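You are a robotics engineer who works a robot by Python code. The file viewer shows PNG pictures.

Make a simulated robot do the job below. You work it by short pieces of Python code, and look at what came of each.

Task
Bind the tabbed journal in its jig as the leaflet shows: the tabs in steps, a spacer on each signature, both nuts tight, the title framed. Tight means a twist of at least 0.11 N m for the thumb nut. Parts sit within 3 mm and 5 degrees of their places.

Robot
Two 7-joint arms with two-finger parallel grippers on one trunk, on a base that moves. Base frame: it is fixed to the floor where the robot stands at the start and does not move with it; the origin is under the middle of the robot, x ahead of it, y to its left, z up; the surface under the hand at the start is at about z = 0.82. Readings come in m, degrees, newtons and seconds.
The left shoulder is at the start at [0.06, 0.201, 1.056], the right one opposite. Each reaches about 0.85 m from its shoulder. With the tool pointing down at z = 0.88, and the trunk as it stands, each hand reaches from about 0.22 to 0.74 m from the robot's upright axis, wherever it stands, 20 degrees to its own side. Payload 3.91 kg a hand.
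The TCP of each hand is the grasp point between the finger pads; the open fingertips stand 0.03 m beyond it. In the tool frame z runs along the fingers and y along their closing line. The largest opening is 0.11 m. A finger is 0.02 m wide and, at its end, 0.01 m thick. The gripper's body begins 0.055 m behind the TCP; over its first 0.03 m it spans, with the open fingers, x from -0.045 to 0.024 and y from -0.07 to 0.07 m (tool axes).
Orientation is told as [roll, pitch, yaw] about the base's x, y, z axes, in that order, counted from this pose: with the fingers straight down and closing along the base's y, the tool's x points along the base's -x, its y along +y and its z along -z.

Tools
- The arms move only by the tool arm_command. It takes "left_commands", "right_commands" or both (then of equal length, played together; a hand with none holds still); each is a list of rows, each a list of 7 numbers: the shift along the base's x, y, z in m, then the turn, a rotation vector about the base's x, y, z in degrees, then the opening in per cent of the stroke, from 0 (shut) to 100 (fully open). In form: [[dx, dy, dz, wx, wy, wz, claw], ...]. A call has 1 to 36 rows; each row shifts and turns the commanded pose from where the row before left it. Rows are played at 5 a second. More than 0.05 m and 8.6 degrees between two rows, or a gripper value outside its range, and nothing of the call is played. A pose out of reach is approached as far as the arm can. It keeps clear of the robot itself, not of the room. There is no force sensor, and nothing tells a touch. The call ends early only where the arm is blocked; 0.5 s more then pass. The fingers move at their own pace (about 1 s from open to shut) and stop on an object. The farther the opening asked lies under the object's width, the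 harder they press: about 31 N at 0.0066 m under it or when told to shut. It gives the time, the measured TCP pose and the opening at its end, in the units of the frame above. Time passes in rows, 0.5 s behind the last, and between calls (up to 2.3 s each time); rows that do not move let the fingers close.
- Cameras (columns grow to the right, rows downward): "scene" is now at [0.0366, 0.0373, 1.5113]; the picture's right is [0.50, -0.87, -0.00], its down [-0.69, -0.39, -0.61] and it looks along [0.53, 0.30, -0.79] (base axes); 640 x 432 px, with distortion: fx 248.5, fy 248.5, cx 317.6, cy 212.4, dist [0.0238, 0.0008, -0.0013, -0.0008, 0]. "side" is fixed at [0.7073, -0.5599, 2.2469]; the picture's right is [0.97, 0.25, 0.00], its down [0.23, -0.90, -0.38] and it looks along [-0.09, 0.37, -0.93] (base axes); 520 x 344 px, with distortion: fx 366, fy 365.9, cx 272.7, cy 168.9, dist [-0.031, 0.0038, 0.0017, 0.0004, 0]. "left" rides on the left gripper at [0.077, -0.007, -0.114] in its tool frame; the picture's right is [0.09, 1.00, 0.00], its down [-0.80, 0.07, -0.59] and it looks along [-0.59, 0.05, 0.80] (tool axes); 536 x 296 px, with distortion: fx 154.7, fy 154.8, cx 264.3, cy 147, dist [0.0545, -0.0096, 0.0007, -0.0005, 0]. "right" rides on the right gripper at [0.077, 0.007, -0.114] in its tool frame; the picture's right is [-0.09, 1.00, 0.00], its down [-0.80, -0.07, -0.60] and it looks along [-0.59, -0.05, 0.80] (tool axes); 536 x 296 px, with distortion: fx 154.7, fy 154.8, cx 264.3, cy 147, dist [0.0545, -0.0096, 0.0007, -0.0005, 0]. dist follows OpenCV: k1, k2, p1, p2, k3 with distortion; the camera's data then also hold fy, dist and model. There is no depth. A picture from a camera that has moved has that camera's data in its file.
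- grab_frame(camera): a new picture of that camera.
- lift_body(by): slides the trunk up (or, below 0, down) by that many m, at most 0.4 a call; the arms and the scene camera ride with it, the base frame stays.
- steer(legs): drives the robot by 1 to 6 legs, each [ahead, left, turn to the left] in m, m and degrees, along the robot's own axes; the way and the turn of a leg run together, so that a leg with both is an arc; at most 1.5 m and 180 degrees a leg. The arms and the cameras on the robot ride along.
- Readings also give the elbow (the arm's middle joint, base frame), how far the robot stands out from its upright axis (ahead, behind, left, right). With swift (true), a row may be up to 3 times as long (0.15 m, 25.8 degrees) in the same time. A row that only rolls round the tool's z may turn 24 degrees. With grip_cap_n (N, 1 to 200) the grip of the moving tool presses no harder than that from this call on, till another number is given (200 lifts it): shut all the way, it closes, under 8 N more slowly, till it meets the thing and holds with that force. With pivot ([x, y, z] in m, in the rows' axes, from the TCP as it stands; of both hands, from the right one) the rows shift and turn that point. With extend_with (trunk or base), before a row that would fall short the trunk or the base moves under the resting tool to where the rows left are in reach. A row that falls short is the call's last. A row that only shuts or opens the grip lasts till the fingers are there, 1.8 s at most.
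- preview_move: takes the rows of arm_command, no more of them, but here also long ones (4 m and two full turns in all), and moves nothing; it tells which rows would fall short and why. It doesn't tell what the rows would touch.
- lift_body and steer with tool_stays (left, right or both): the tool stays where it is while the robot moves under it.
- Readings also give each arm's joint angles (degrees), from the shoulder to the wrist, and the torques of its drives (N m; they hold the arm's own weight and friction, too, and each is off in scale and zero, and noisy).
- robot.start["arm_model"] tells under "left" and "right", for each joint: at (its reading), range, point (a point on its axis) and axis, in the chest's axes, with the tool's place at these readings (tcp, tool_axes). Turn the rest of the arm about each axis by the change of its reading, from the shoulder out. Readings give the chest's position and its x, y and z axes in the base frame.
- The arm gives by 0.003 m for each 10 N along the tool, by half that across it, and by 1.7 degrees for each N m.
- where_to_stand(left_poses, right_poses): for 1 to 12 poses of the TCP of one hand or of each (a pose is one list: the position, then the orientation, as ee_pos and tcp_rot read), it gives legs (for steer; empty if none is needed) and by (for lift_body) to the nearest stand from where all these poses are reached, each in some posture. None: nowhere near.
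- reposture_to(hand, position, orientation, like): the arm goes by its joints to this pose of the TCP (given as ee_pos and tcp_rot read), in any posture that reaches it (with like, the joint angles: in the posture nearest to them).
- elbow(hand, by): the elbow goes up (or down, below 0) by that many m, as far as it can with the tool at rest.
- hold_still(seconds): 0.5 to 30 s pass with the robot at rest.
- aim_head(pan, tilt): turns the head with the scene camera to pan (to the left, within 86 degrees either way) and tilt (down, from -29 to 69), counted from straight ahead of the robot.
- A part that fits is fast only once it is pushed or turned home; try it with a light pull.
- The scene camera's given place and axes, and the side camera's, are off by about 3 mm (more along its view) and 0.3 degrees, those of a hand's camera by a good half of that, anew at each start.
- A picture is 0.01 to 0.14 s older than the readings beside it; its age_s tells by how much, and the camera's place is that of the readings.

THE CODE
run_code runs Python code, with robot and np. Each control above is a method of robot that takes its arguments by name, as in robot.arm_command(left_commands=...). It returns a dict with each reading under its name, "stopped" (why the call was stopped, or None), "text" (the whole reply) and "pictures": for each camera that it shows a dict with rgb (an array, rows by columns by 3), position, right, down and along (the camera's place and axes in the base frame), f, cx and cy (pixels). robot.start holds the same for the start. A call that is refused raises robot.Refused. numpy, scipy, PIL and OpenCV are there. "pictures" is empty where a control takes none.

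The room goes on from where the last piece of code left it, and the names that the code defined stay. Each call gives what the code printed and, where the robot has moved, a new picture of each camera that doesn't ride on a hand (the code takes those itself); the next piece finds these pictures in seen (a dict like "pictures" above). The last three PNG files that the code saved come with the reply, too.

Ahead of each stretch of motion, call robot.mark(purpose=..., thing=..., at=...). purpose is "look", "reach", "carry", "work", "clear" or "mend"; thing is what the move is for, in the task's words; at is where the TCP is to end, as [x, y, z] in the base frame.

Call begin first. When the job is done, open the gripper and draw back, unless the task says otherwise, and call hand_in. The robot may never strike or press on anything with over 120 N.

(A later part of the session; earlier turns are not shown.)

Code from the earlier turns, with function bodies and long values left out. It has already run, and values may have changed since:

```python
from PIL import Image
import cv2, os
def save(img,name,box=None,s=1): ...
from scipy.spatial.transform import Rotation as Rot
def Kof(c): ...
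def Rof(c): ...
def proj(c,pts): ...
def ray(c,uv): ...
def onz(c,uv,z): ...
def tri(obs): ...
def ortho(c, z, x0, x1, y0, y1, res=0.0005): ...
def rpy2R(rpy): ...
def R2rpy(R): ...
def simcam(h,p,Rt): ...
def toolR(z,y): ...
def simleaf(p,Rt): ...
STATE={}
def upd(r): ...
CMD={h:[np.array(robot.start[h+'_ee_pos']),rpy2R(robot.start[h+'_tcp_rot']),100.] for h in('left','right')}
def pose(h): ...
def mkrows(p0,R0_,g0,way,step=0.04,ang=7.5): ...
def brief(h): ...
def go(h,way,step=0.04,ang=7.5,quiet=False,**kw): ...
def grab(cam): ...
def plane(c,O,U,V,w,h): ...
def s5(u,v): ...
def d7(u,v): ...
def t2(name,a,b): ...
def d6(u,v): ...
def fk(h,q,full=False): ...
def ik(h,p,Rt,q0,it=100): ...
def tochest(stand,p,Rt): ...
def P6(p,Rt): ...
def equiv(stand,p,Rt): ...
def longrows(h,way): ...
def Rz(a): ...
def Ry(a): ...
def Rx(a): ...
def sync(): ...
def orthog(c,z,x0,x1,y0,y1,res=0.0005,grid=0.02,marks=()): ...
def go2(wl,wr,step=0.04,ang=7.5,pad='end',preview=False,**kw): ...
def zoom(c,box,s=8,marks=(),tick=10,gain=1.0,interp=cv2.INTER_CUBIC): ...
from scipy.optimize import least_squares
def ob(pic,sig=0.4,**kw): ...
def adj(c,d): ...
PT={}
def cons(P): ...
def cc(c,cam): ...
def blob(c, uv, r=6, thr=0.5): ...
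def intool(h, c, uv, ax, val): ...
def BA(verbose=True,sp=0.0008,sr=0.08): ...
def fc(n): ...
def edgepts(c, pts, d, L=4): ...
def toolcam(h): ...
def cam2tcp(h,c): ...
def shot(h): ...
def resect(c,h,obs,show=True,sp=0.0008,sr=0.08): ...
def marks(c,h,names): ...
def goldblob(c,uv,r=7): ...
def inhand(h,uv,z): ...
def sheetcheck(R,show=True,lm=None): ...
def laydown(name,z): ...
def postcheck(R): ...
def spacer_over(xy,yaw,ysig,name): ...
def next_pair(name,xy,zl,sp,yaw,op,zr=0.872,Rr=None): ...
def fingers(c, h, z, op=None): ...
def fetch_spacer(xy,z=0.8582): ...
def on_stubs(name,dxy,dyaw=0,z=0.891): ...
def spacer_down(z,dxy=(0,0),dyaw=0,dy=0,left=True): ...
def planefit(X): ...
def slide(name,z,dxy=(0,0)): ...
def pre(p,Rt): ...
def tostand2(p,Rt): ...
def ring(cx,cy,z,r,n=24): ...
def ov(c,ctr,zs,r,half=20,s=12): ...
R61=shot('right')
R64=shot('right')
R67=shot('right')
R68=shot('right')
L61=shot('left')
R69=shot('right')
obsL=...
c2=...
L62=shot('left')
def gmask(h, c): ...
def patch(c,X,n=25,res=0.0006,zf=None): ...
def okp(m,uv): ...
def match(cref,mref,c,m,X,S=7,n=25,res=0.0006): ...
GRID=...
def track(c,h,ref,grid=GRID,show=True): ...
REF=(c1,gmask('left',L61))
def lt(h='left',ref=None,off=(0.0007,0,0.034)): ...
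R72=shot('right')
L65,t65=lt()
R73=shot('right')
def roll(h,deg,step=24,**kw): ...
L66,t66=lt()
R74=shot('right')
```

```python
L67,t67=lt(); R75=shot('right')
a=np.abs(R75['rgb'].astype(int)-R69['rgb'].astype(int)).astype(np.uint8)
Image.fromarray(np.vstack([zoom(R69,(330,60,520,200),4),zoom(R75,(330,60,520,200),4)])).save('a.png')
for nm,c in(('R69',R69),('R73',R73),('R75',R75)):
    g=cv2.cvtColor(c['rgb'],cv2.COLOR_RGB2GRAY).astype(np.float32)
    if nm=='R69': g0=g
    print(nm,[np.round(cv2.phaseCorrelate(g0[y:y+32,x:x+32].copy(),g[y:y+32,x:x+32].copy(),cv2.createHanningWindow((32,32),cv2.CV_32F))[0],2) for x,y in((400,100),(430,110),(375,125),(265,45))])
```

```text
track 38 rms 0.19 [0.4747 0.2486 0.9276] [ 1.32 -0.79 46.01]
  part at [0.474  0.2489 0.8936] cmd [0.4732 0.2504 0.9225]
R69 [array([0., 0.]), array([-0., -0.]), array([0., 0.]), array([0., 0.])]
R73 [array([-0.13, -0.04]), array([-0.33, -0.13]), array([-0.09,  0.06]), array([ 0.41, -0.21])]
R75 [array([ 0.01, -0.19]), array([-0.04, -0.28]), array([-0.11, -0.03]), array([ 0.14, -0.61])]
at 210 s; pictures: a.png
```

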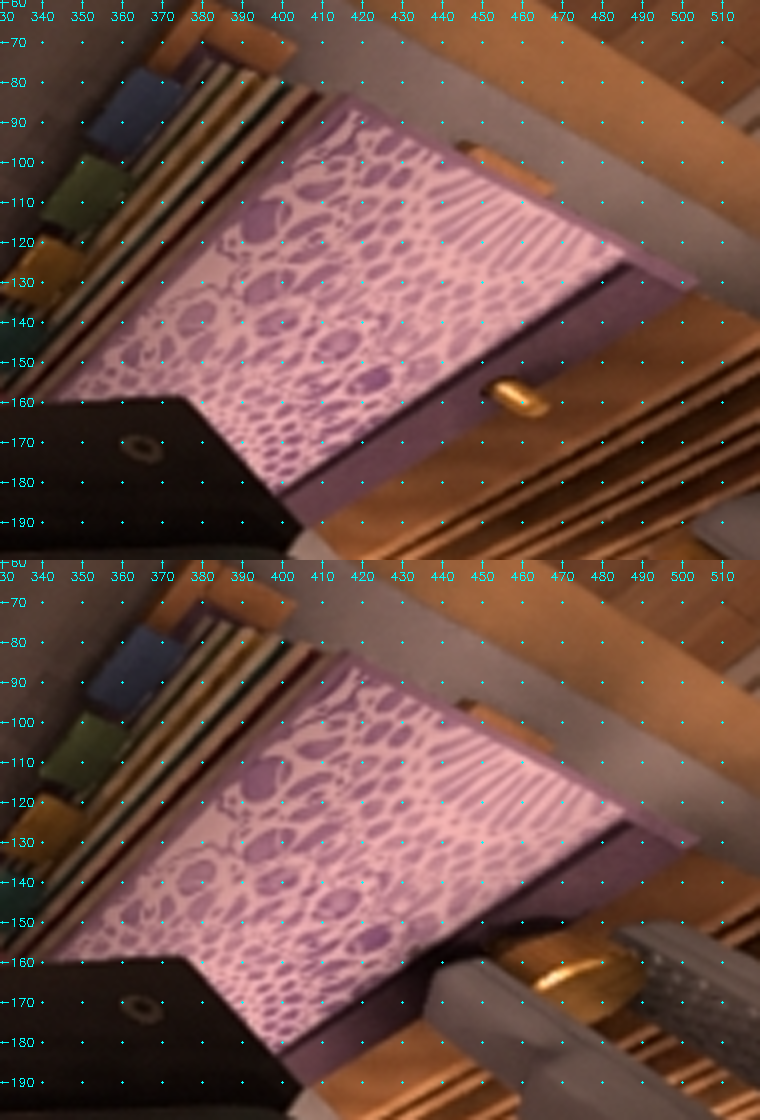

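```python
R69['op']=0.035; R61['op']=0.03
views=[('L61',L61,'left'),('L62',L62,'left'),('L67',L67,'left'),('R64',R64,'right'),('R67',R67,'right'),('R68',R68,'right')]
cref=REF[0]; UVref=proj(cref,GRID)
extra={'L61':obsL,'R64':[(PT['pnt'],(294.2,26.3)),(PT['pft'],(291.7,112.6))]+[(PT[k],b) for k,b,d in marks(R64,'right',['cardL','cardR','frL','frR'])],
 'R67':[(PT['pnt'],(258.4,82.3)),(PT['pft'],(266.2,156.6),0.5)]+[(PT[k],b) for k,b,d in marks(R67,'right',['cardL','cardR','frL','frR'])],
 'R68':[(PT['pnt'],(275.6,68.8)),(PT['pft'],(278.4,136.6),0.5)]+[(PT[k],b) for k,b,d in marks(R68,'right',['cardL','cardR','frL','frR'])]}
M={}
for nm,c,h in views:
    t=cref if nm=='L61' else track(c,h,REF,show=False); m=gmask(h,c)
    M[nm]=[(i,UVref[i] if nm=='L61' else match(cref,REF[1],t,m,X)) for i,X in enumerate(GRID)]; M[nm]=[o for o in M[nm] if o[1] is not None]
def onplane(c,uv,pl):
    d=ray(c,uv); n=np.array([-pl[1],-pl[2],1]); P0=np.array([0.515,0.225,pl[0]])
    return c['position']+d*(((P0-c['position'])@n)/(d@n))[:,None]
def res(x):
    pl=x[:3]; D=x[3:].reshape(-1,6); cs=[adj(cc(c,h),d) for (nm,c,h),d in zip(views,D)]
    X=onplane(cs[0],UVref,pl); out=[(D/([0.001]*3+[0.1]*3)).ravel()]
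    for (nm,c,h),ci in zip(views,cs):
        if nm!='L61':
            idx=[o[0] for o in M[nm]]; out.append(((proj(ci,X[idx])-np.array([o[1] for o in M[nm]]))/0.2).ravel())
        for o in extra.get(nm,[]): out.append((proj(ci,o[0])[0]-o[1])/(o[2] if len(o)>2 else 0.3))
    return np.concatenate(out)
x0=np.r_[0.8848,0,0,np.zeros(6*len(views))]
s=least_squares(res,x0,x_scale=np.r_[0.001,0.01,0.01,np.tile([.001]*3+[.1]*3,len(views))],loss='soft_l1')
print(s.x[:3],np.degrees(s.x[1:3]),np.sqrt((s.fun**2).mean())); D=s.x[3:].reshape(-1,6)
for (nm,c,h),d in zip(views,D):
    p,Rt=cam2tcp(h,adj(cc(c,h),d)); print(nm,(d[:3]*1000).round(1),d[3:].round(2),p.round(4),R2rpy(Rt).round(2),(p+Rt@[0.0007,0,0.034]).round(4))
```

```text
[ 0.8845  0.002  -0.0316] [ 0.1136 -1.8089] 0.9361658326243304
L61 [-0.3 -0.2 -0.7] [-0.14  0.01  0.02] [0.4772 0.2484 0.965 ] [ -0.01  -0.21 139.55] [0.4776 0.248  0.931 ]
L62 [ 0.2 -0.3 -1.3] [-0.03 -0.02  0.01] [0.4752 0.2494 0.9328] [ -0.08  -0.36 140.05] [0.4756 0.2492 0.8988]
L67 [-2.2 -0.5 -0.4] [-0.01 -0.7   1.47] [0.4754 0.2497 0.9245] [-0.14 -0.37 46.09] [0.4751 0.2493 0.8905]
R64 [-0.4  1.3  0.9] [-0.01  0.1   0.01] [0.5496 0.2163 0.9564] [-0.22  0.08  0.37] [0.5488 0.2162 0.9224]
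R67 [ 0.   0.4 -0.1] [-0.11  0.11 -0.01] [0.517  0.2501 0.9152] [-0.19  0.18 -0.16] [0.5162 0.25   0.8812]
R68 [1.1 0.3 0.5] [-0.07  0.02 -0.05] [0.5191 0.2337 0.9499] [-0.13  0.24 -0.1 ] [0.5183 0.2336 0.9159]
at 210 s; pictures: none, as the robot has not moved
```

```python
c0=cc(L67,'left'); c3=adj(c0,D[2])
names=['pft','stS','stO','capR','jNR','jFR','matNL']
for k in names: print(k,PT[k].round(4),proj(c0,PT[k]).round(1),proj(c3,PT[k]).round(1))
Image.fromarray(zoom(L67,(85,70,235,190),9,marks=proj(c0,[PT[k] for k in names]),gain=1.2)).save('a.png')
g=grab('left'); print(cam2tcp('left',cc(g,'left'))[0],R2rpy(cam2tcp('left',cc(g,'left'))[1]),g.get('age_s'))
print(STATE['left_joint angles'],STATE['chest position'],STATE['chest axes'])
```

```text
pft [0.5551 0.249  0.896 ] [[214.2 161.3]] [[213.6 160.5]]
stS [0.545  0.2256 0.889 ] [[205.1 141.8]] [[205.1 140.7]]
stO [0.5455 0.1654 0.889 ] [[152.7 103.5]] [[153.5 100.9]]
capR [0.647  0.1779 0.8393] [[146.3 139.1]] [[145.1 136.3]]
jNR [0.4287 0.1384 0.8351] [[220.7 -29.4]] [[225.8 -29.8]]
jFR [0.6026 0.1395 0.8344] [[134.6 100. ]] [[134.5  96.7]]
matNL [0.4151 0.5432 0.8277] [[378.9 187. ]] [[375.7 189.7]]
[0.4754 0.2503 0.926 ] [ 0.0743 -0.2865 44.3837] 0.122
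[-76.8, 55.4, -54.3, 108.5, 33.4, 50.0, 52.6] [0.1127, 0.2677, 1.0569] [[1.0, -0.0029, -0.0016], [0.0029, 1.0, 0.0007], [0.0016, -0.0007, 1.0]]
at 210 s; pictures: a.png
```

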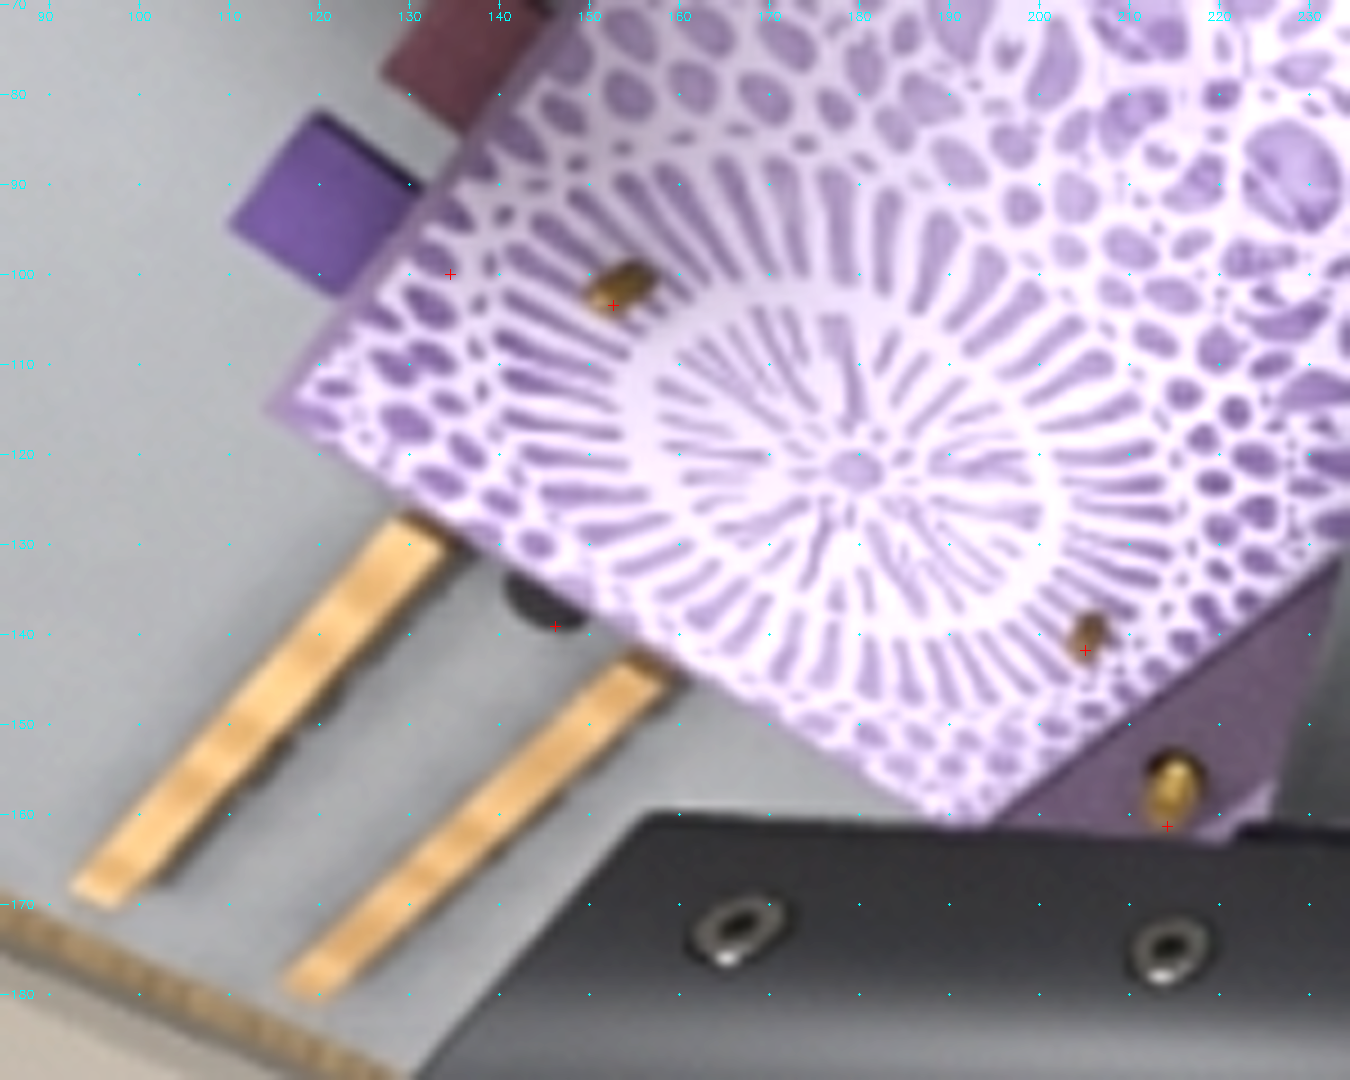

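```python
PL=s.x[:3].copy(); cref=adj(cc(L61,'left'),D[0]); REF=(cref,REF[1]); GRID=list(onplane(cref,UVref,PL))
track.__defaults__=(GRID,True)
print(STATE["left joints allow a turn about the tool's z of"])
print(robot.preview_move(left_commands=[[0,0,0,0,0,-24,0]]*9)['text'])
roll('left',-216)
L68,t68=lt(); R76=shot('right')
Image.fromarray(zoom(R76,(435,140,505,200),14,gain=1.8,tick=5)).save('b.png'); save(L68,'a.png',s=2)
print(STATE["left joints allow a turn about the tool's z of"])
```

```text
[300.0, -140.0]
every row is in reach
left [0.4734 0.2491 0.9231] rot [0.1, -0.3, -171.8] op 0.023 q [-37.9, 39.8, -0.6, 108.8, -21.4, 46.0, -117.3] tq [-2.14, -9.68, 1.82, -3.44, -0.06, -0.04, -0.09] err mm [ 0.2 -1.3  0.6] deg [-0.14  0.28 -0.1 ] t 212.6
track 30 rms 0.06 [0.4746 0.2491 0.9241] [  -0.25   -0.29 -170.29]
  part at [0.4751 0.2493 0.8901] cmd [0.4732 0.2504 0.9225]
[90.0, -360.0]
at 213 s; pictures: scene, side, b.png, a.png
```

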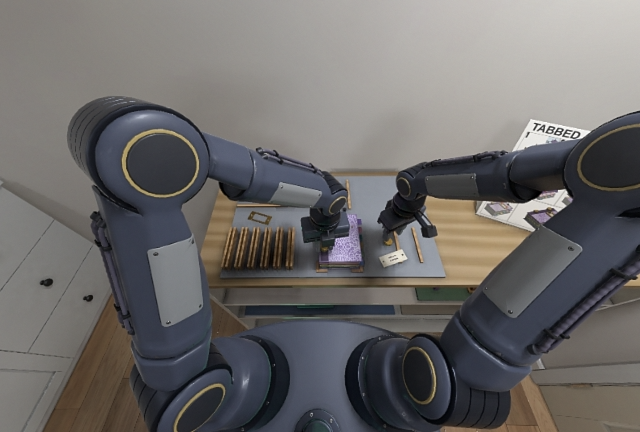

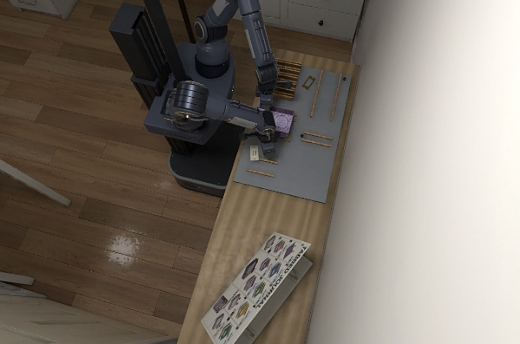

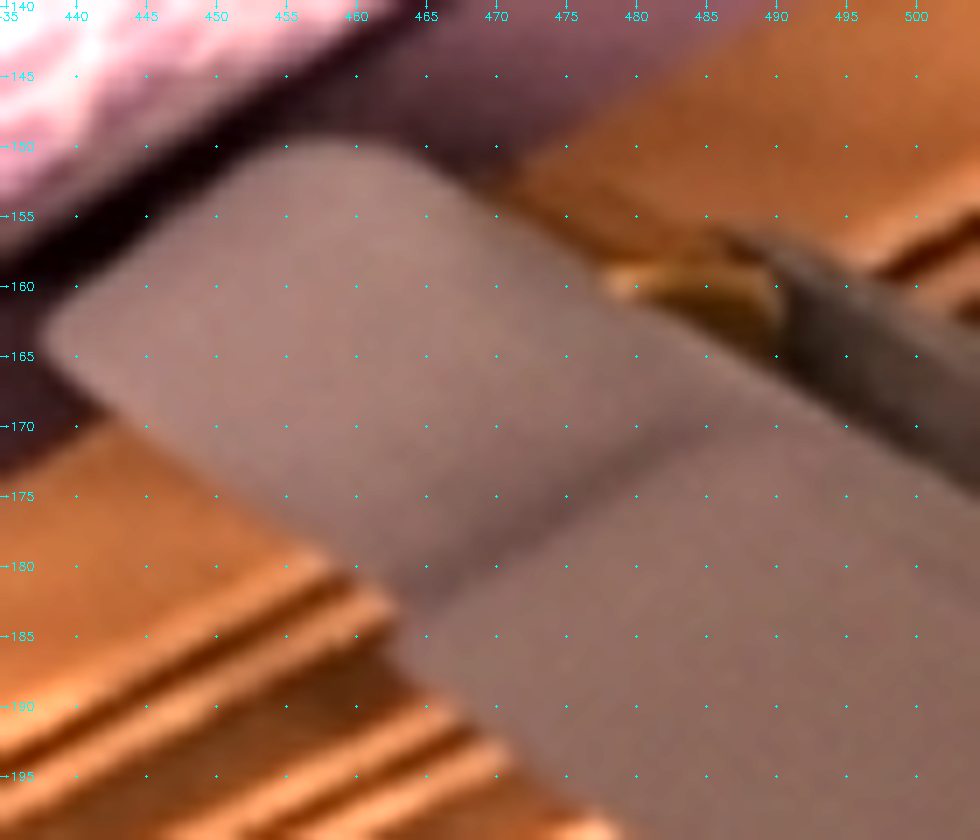

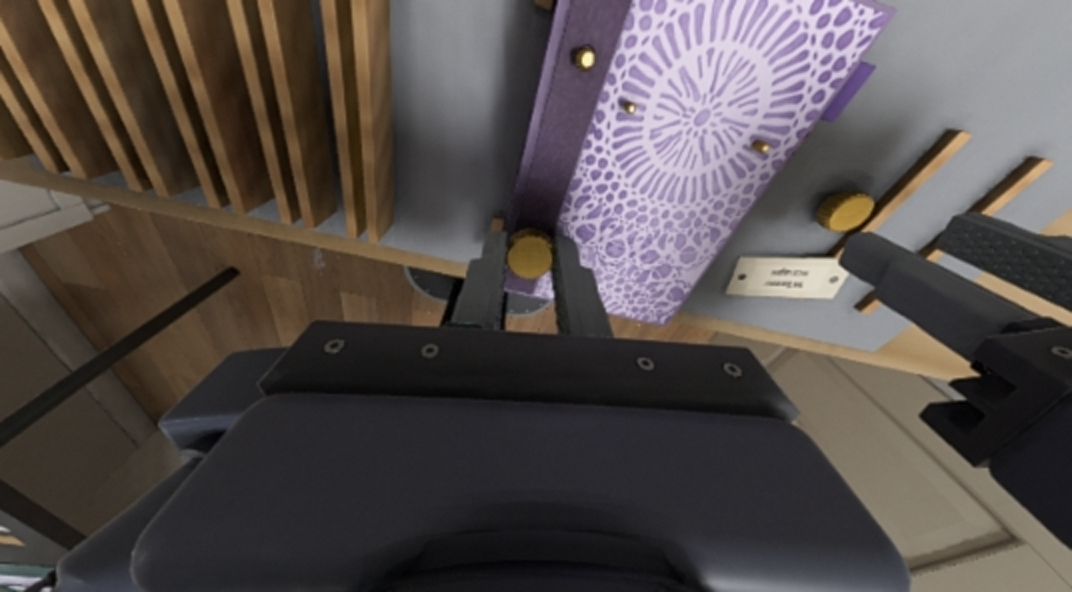

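```python
Image.fromarray(np.hstack([zoom(c,(247,110,282,145),12,gain=1.6,tick=5) for c in(L61,L65,L67,L68)])).save('a.png')
cr=c2
def side(c,z,ctr=(0.4751,0.2492),s=12):
    return ov(cr|{'rgb':c['rgb']},ctr,(z,z-0.010),0.012,half=24,s=s)
Image.fromarray(np.hstack([side(R73,0.9055),side(R75,0.9050),side(R76,0.9046)])).save('b.png')
```

```text
at 213 s; pictures: a.png, b.png
```

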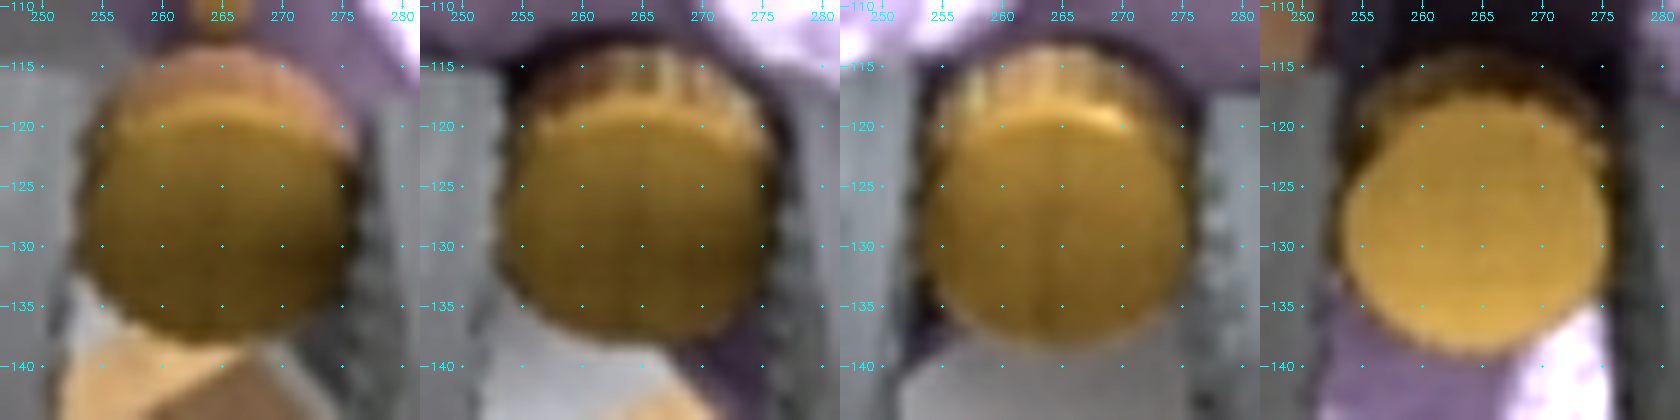

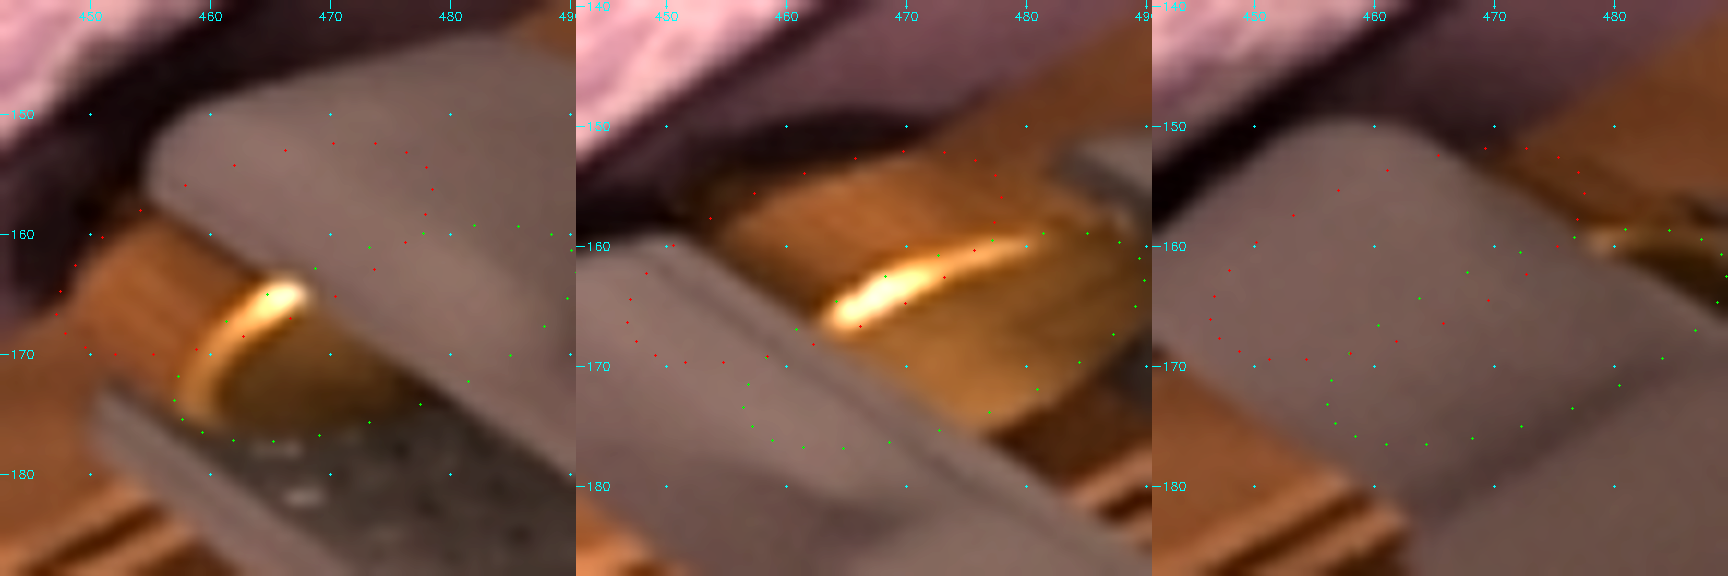

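```python
def rollrows(h,deg,g,step=24):
    n=int(np.ceil(abs(deg)/step-1e-9)); return [[0,0,0,0,0,deg/n,float(g)]]*n
def play(h,rows,**kw):
    r=upd(robot.arm_command(**{h+'_commands':[[float(x) for x in q] for q in rows]},**kw))
    if r['stopped']: print('STOPPED',r['stopped'],r['text']); p,Rm=pose(h); CMD[h][0]=p; CMD[h][1]=Rm; CMD[h][2]=rows[-1][6]; return r
    for q in rows:
        CMD[h][0]=CMD[h][0]+np.array(q[:3]); CMD[h][1]=Rot.from_rotvec(q[3:6],degrees=True).as_matrix()@CMD[h][1]; CMD[h][2]=q[6]
    p,Rm=pose(h); print(brief(h),'err mm',((p-CMD[h][0])*1000).round(1),'deg',Rot.from_matrix(Rm@CMD[h][1].T).as_rotvec(degrees=True).round(2),'t',STATE['clock'])
    return r
play('left',rollrows('left',-24,0)+[[0,0,0,0,0,0,29]]+rollrows('left',288,29))
L69,t69=lt(); R77=shot('right')
Image.fromarray(np.hstack([side(R75,0.9050),side(R77,0.9046)])).save('b.png'); Image.fromarray(zoom(L69,(240,105,290,155),12,gain=1.6,tick=5)).save('a.png')
```

```text
left [0.473  0.2512 0.9223] rot [0.2, -0.2, 92.0] op 0.0321 q [-81.6, 62.9, -63.7, 108.7, 45.3, 55.9, 90.5] tq [-1.52, -9.38, -5.26, -3.13, 0.07, -0.13, -0.09] err mm [-0.2  0.8 -0.2] deg [ 0.19  0.21 -0.3 ] t 216.8
track 41 rms 0.05 [0.4746 0.2495 0.9225] [ 0.18 -0.09 92.01]
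  part at [0.4745 0.2488 0.8885] cmd [0.4732 0.2504 0.9225]
at 217 s; pictures: scene, side, b.png, a.png
```

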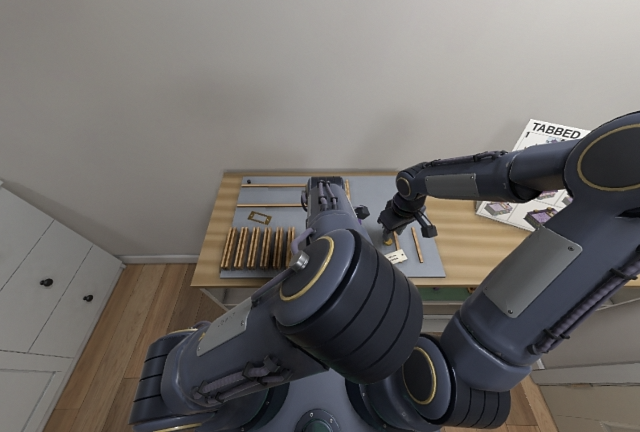

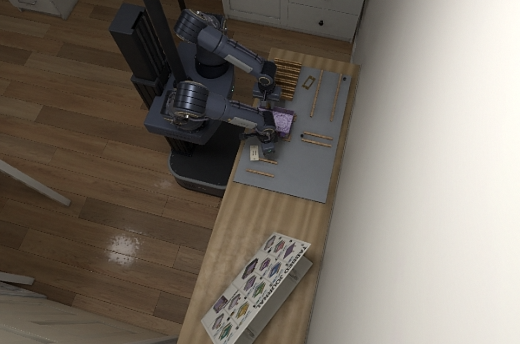

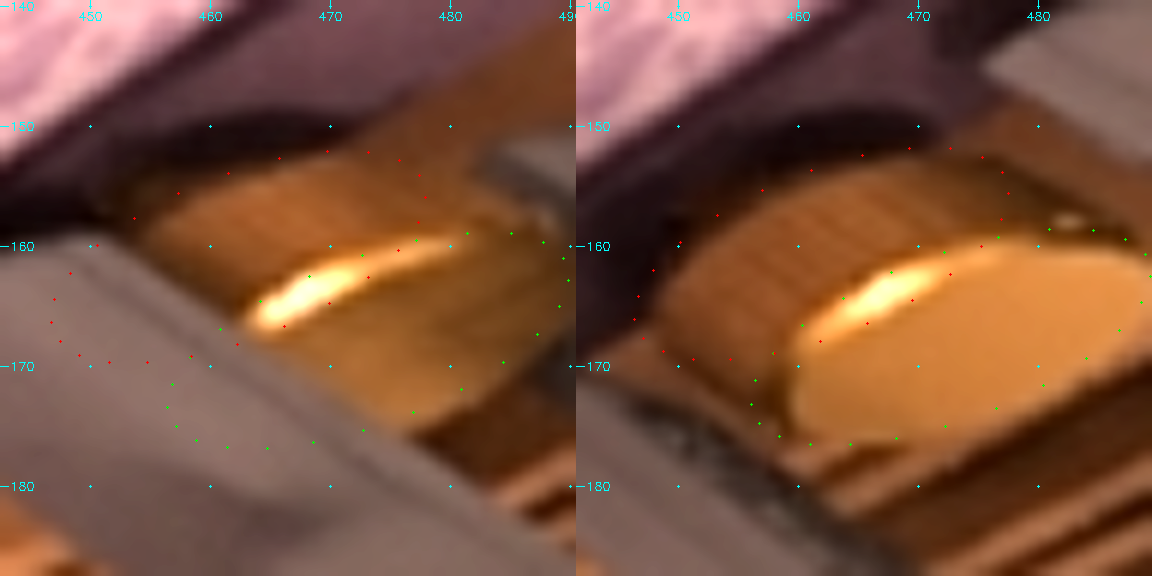

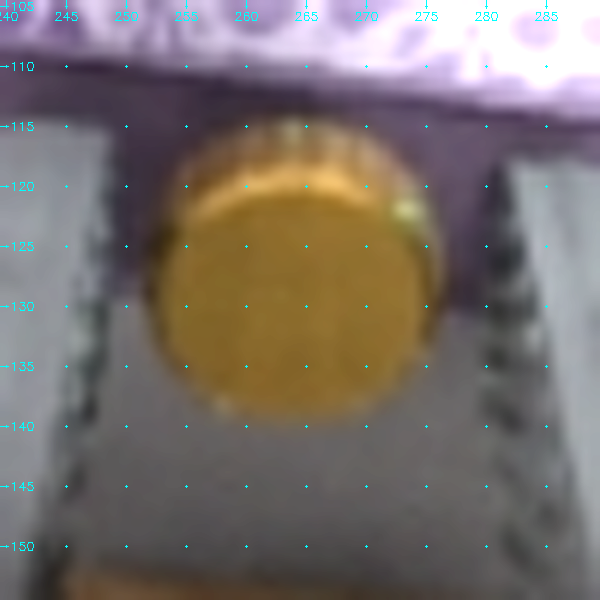

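```python
box=(443,145,497,185)
Image.fromarray(np.vstack([np.hstack([zoom(c,box,14,gain=1.6,tick=5) for c in(R73,R75)]),np.hstack([zoom(c,box,14,gain=1.6,tick=5) for c in(R76,R77)])])).save('a.png')
print(proj(cr,[[0.4751,0.2492,0.905],[0.4751,0.2492,0.904],[0.4761,0.2492,0.905],[0.4751,0.2502,0.905]]))
```

```text
[[472.6829 168.2922]
 [471.5531 167.5578]
 [471.4831 168.9752]
 [473.3796 168.5951]]
at 217 s; pictures: a.png
```

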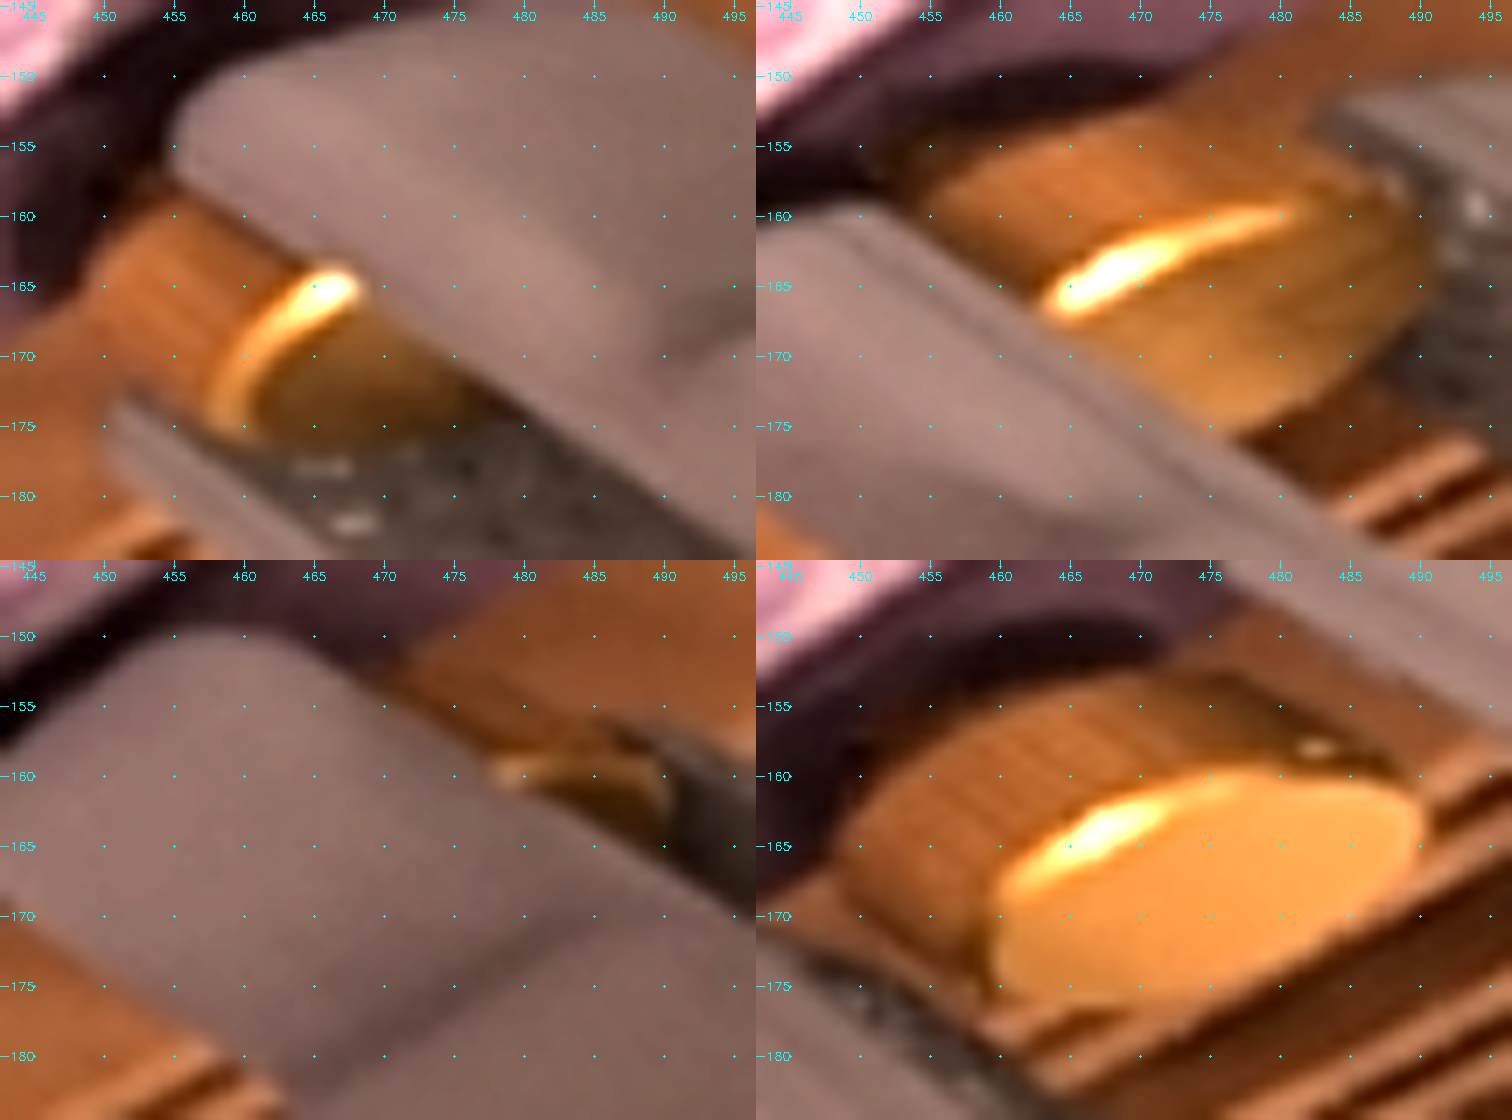

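```python
play('left',[[0.0004,-0.0002,0,0,0,0,0]])
L70=shot('left')
play('left',[[0,0,-0.0013,0,0,0,0]]+rollrows('left',-144,0))
L71,t71=lt(); R78=shot('right')
play('left',rollrows('left',-144,0))
L72,t72=lt(); R79=shot('right')
Image.fromarray(np.vstack([np.hstack([zoom(c,box,14,gain=1.6,tick=5) for c in(R77,R78)]),np.hstack([zoom(c,box,14,gain=1.6,tick=5) for c in(R76,R79)])])).save('a.png')
Image.fromarray(np.hstack([zoom(c,(247,110,282,145),12,gain=1.6,tick=5) for c in(L69,L70,L71,L72)])).save('b.png')
```

```text
left [0.4734 0.2511 0.9219] rot [-0.1, -0.5, 92.1] op 0.0234 q [-81.9, 63.1, -63.8, 108.8, 45.3, 55.6, 90.7] tq [-2.28, -9.85, -5.03, -4.15, 0.33, -0.05, -0.08] err mm [-0.2  0.9 -0.6] deg [ 0.5  -0.08 -0.2 ] t 218.0
left [0.4739 0.2509 0.9207] rot [-0.2, -0.6, -51.9] op 0.0233 q [-60.7, 44.3, -30.7, 109.3, 7.4, 42.5, -22.3] tq [-1.56, -8.77, -1.51, -3.07, -0.33, 0.32, -0.09] err mm [ 0.3  0.7 -0.5] deg [-0.6  -0.21 -0.2 ] t 219.8
few 0
  part at [0.4734 0.2509 0.8867] cmd [0.4736 0.2502 0.9212]
left [0.4737 0.2513 0.919 ] rot [-0.1, -0.2, 164.1] op 0.0233 q [-31.9, 40.4, 6.9, 109.0, -28.1, 47.3, -135.9] tq [-2.47, -10.81, 2.68, -3.96, -0.08, 0.1, -0.1] err mm [ 0.1  1.1 -2.2] deg [ 0.15  0.17 -0.2 ] t 221.7
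track 38 rms 0.04 [0.4746 0.2495 0.9207] [ -0.13  -0.06 164.11]
  part at [0.4753 0.2494 0.8867] cmd [0.4736 0.2502 0.9212]
at 222 s; pictures: scene, side, a.png, b.png
```

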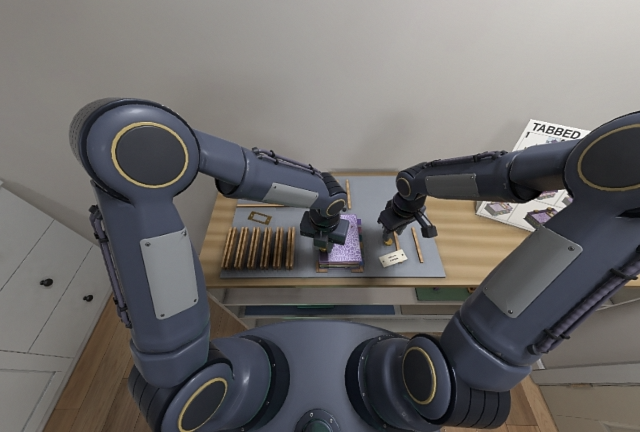

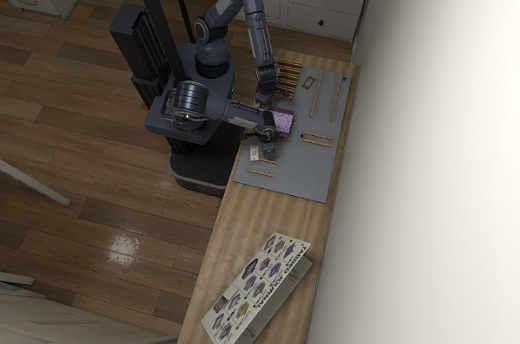

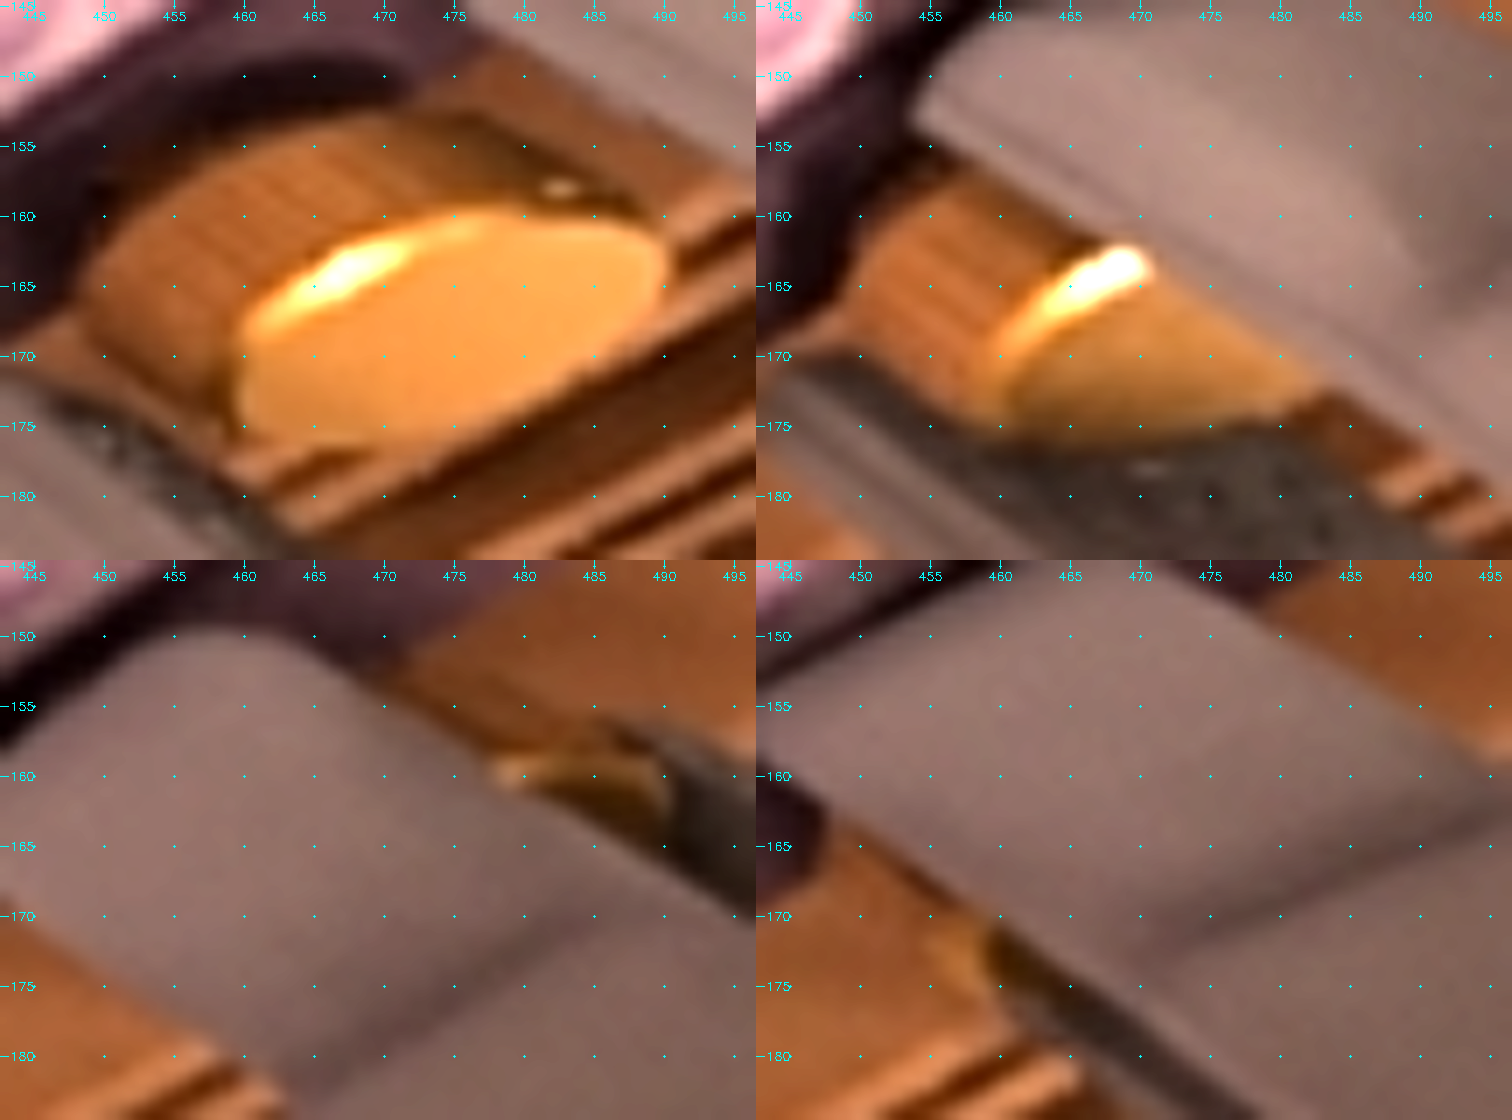

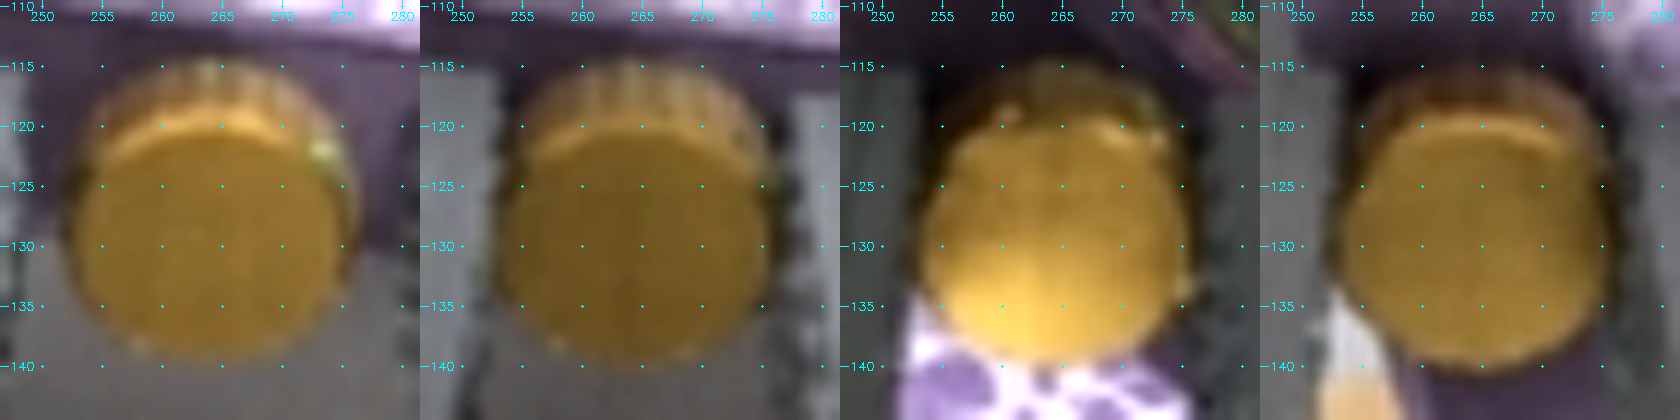

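```python
play('left',[[0,0,0,0,0,0,29]]+rollrows('left',264,29))
L73,t73=lt(); R80=shot('right')
Image.fromarray(np.hstack([zoom(c,box,14,gain=1.6,tick=5) for c in(R77,R80)])).save('a.png')
Image.fromarray(np.hstack([zoom(c,(247,110,282,145),12,gain=1.6,tick=5) for c in(L69,L73)])).save('b.png')
```

```text
left [0.4736 0.2496 0.9206] rot [-0.2, -0.3, 68.4] op 0.032 q [-79.6, 59.2, -59.1, 109.1, 40.0, 52.0, 71.1] tq [-1.4, -9.3, -4.35, -3.8, -0.01, -0.04, -0.06] err mm [ 0.  -0.6 -0.6] deg [ 0.21 -0.3   0.1 ] t 225.0
track 38 rms 0.05 [0.4741 0.248  0.9213] [-0.21 -0.22 68.29]
  part at [0.474  0.2474 0.8873] cmd [0.4736 0.2502 0.9212]
at 225 s; pictures: scene, side, a.png, b.png
```

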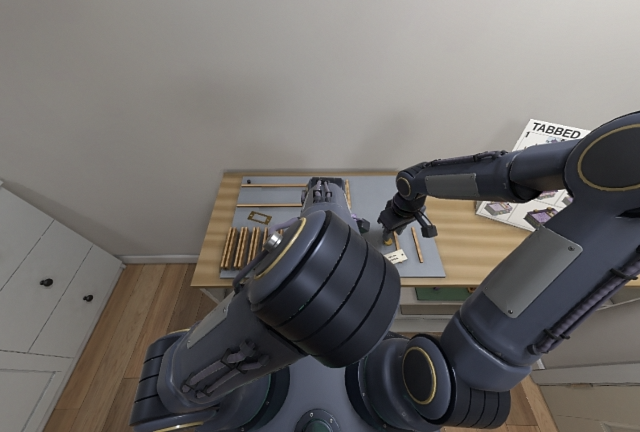

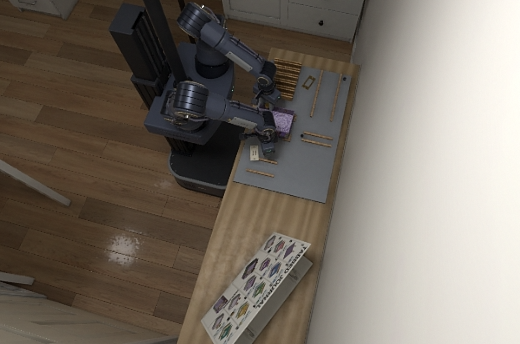

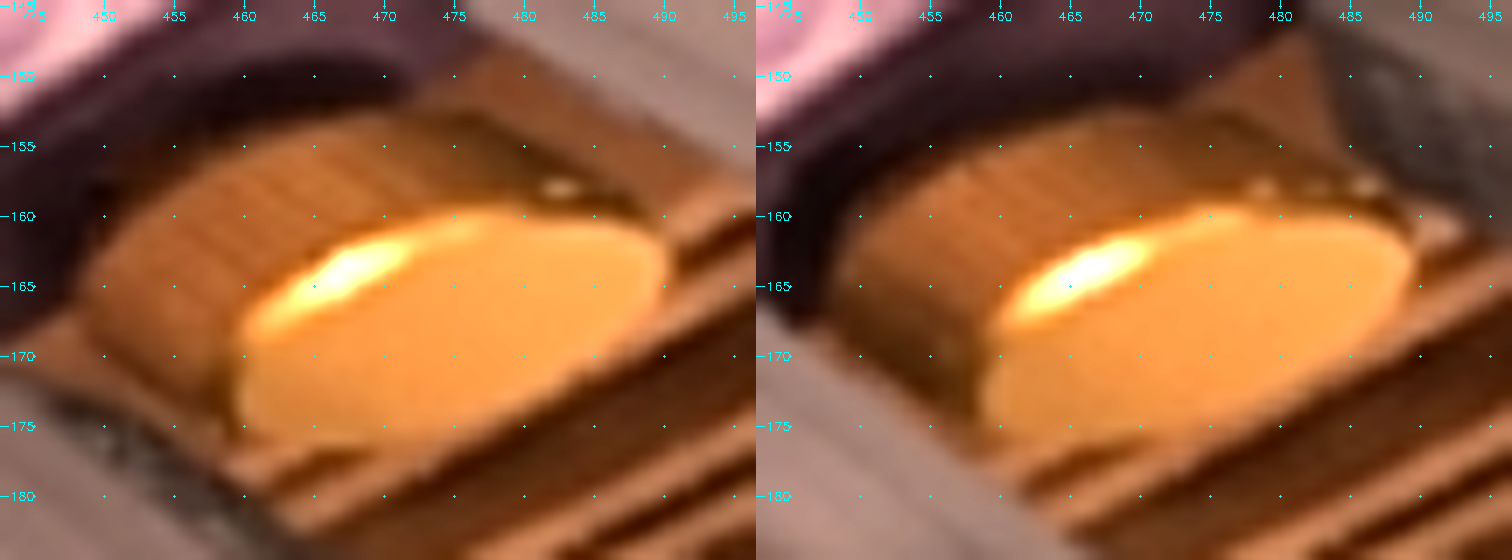

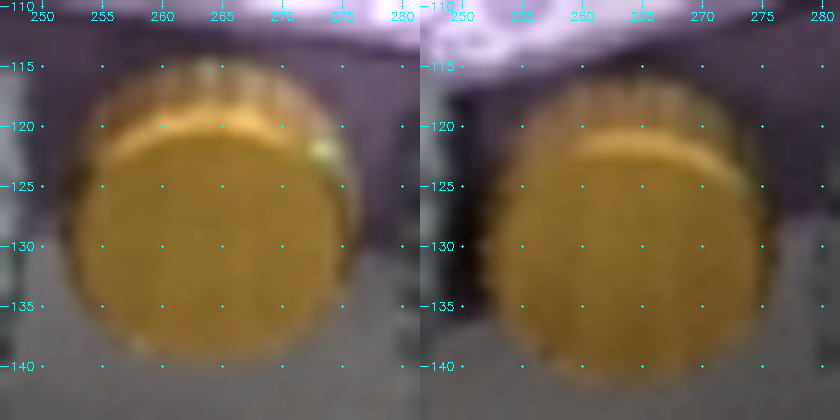

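```python
def topfit(c,cam,z0=0.905,ctr=(0.4751,0.2492),angs=np.arange(0,360,10),r=0.0115):
    # edge of the nut's top face
    P=np.array([[ctr[0]+r*np.cos(np.radians(a)),ctr[1]+r*np.sin(np.radians(a)),z0] for a in angs]); U=proj(cam,P); U0=proj(cam,[ctr[0],ctr[1],z0])[0]
    U2=proj(cam,P+0.001*np.c_[np.cos(np.radians(angs)),np.sin(np.radians(angs)),0*angs])
    return U,U2-U
def shift(a,b,bx):
    g=[cv2.resize(cv2.cvtColor(c['rgb'][bx[1]:bx[3],bx[0]:bx[2]],cv2.COLOR_RGB2GRAY).astype(np.float32),None,fx=4,fy=4,interpolation=cv2.INTER_CUBIC) for c in(a,b)]
    W=np.eye(2,3,dtype=np.float32)
    try: cc_,W=cv2.findTransformECC(g[0],g[1],W,cv2.MOTION_TRANSLATION,(3,100,1e-6),None,3)
    except Exception as e: return None
    return (W[:,2]/4).round(2),round(cc_,3)
print('nut',shift(R77,R80,(457,157,480,172)),shift(R75,R77,(463,157,482,168)),shift(R73,R77,(455,163,467,175)))
for bx in((465,112,490,130),(435,120,460,145),(400,95,430,125),(395,150,425,180),(295,55,320,75)):
    print(bx,[shift(R69,c,bx) for c in(R73,R75,R77,R80)])
Image.fromarray(np.hstack([zoom(c,(420,110,510,190),8,gain=1.8,tick=10) for c in(R69,R80)])).save('a.png')
```

```text
nut (array([-0.86, -0.21], dtype=float32), 0.977) (array([-1.49,  0.49], dtype=float32), 0.816) (array([ 2.56, -2.37], dtype=float32), 0.7)
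(465, 112, 490, 130) [(array([-0.59, -0.24], dtype=float32), 0.981), (array([-0.01, -0.5 ], dtype=float32), 0.985), (array([-0.2 ,  0.17], dtype=float32), 0.989), (array([0.08, 0.64], dtype=float32), 0.886)]
(435, 120, 460, 145) [(array([-0.5 , -0.17], dtype=float32), 0.794), (array([-0.  , -0.43], dtype=float32), 0.95), (array([-0.15,  0.09], dtype=float32), 0.886), (array([-0.88,  0.06], dtype=float32), 0.489)]
(400, 95, 430, 125) [(array([-0.35, -0.09], dtype=float32), 0.97), (array([ 0.14, -0.49], dtype=float32), 0.989), (array([-0.04,  0.19], dtype=float32), 0.993), (array([0.45, 0.78], dtype=float32), 0.987)]
(395, 150, 425, 180) [(array([-0.45, -0.13], dtype=float32), 0.993), (array([-0.15, -0.25], dtype=float32), 0.974), (array([-0.18,  0.12], dtype=float32), 0.921), (array([0.18, 0.48], dtype=float32), 0.966)]
(295, 55, 320, 75) [(array([-0.34, -0.14], dtype=float32), 0.986), (array([-0.3 , -0.71], dtype=float32), 0.996), (array([-0.44, -0.08], dtype=float32), 0.993), (array([-0.29,  0.07], dtype=float32), 0.993)]
at 225 s; pictures: a.png
```

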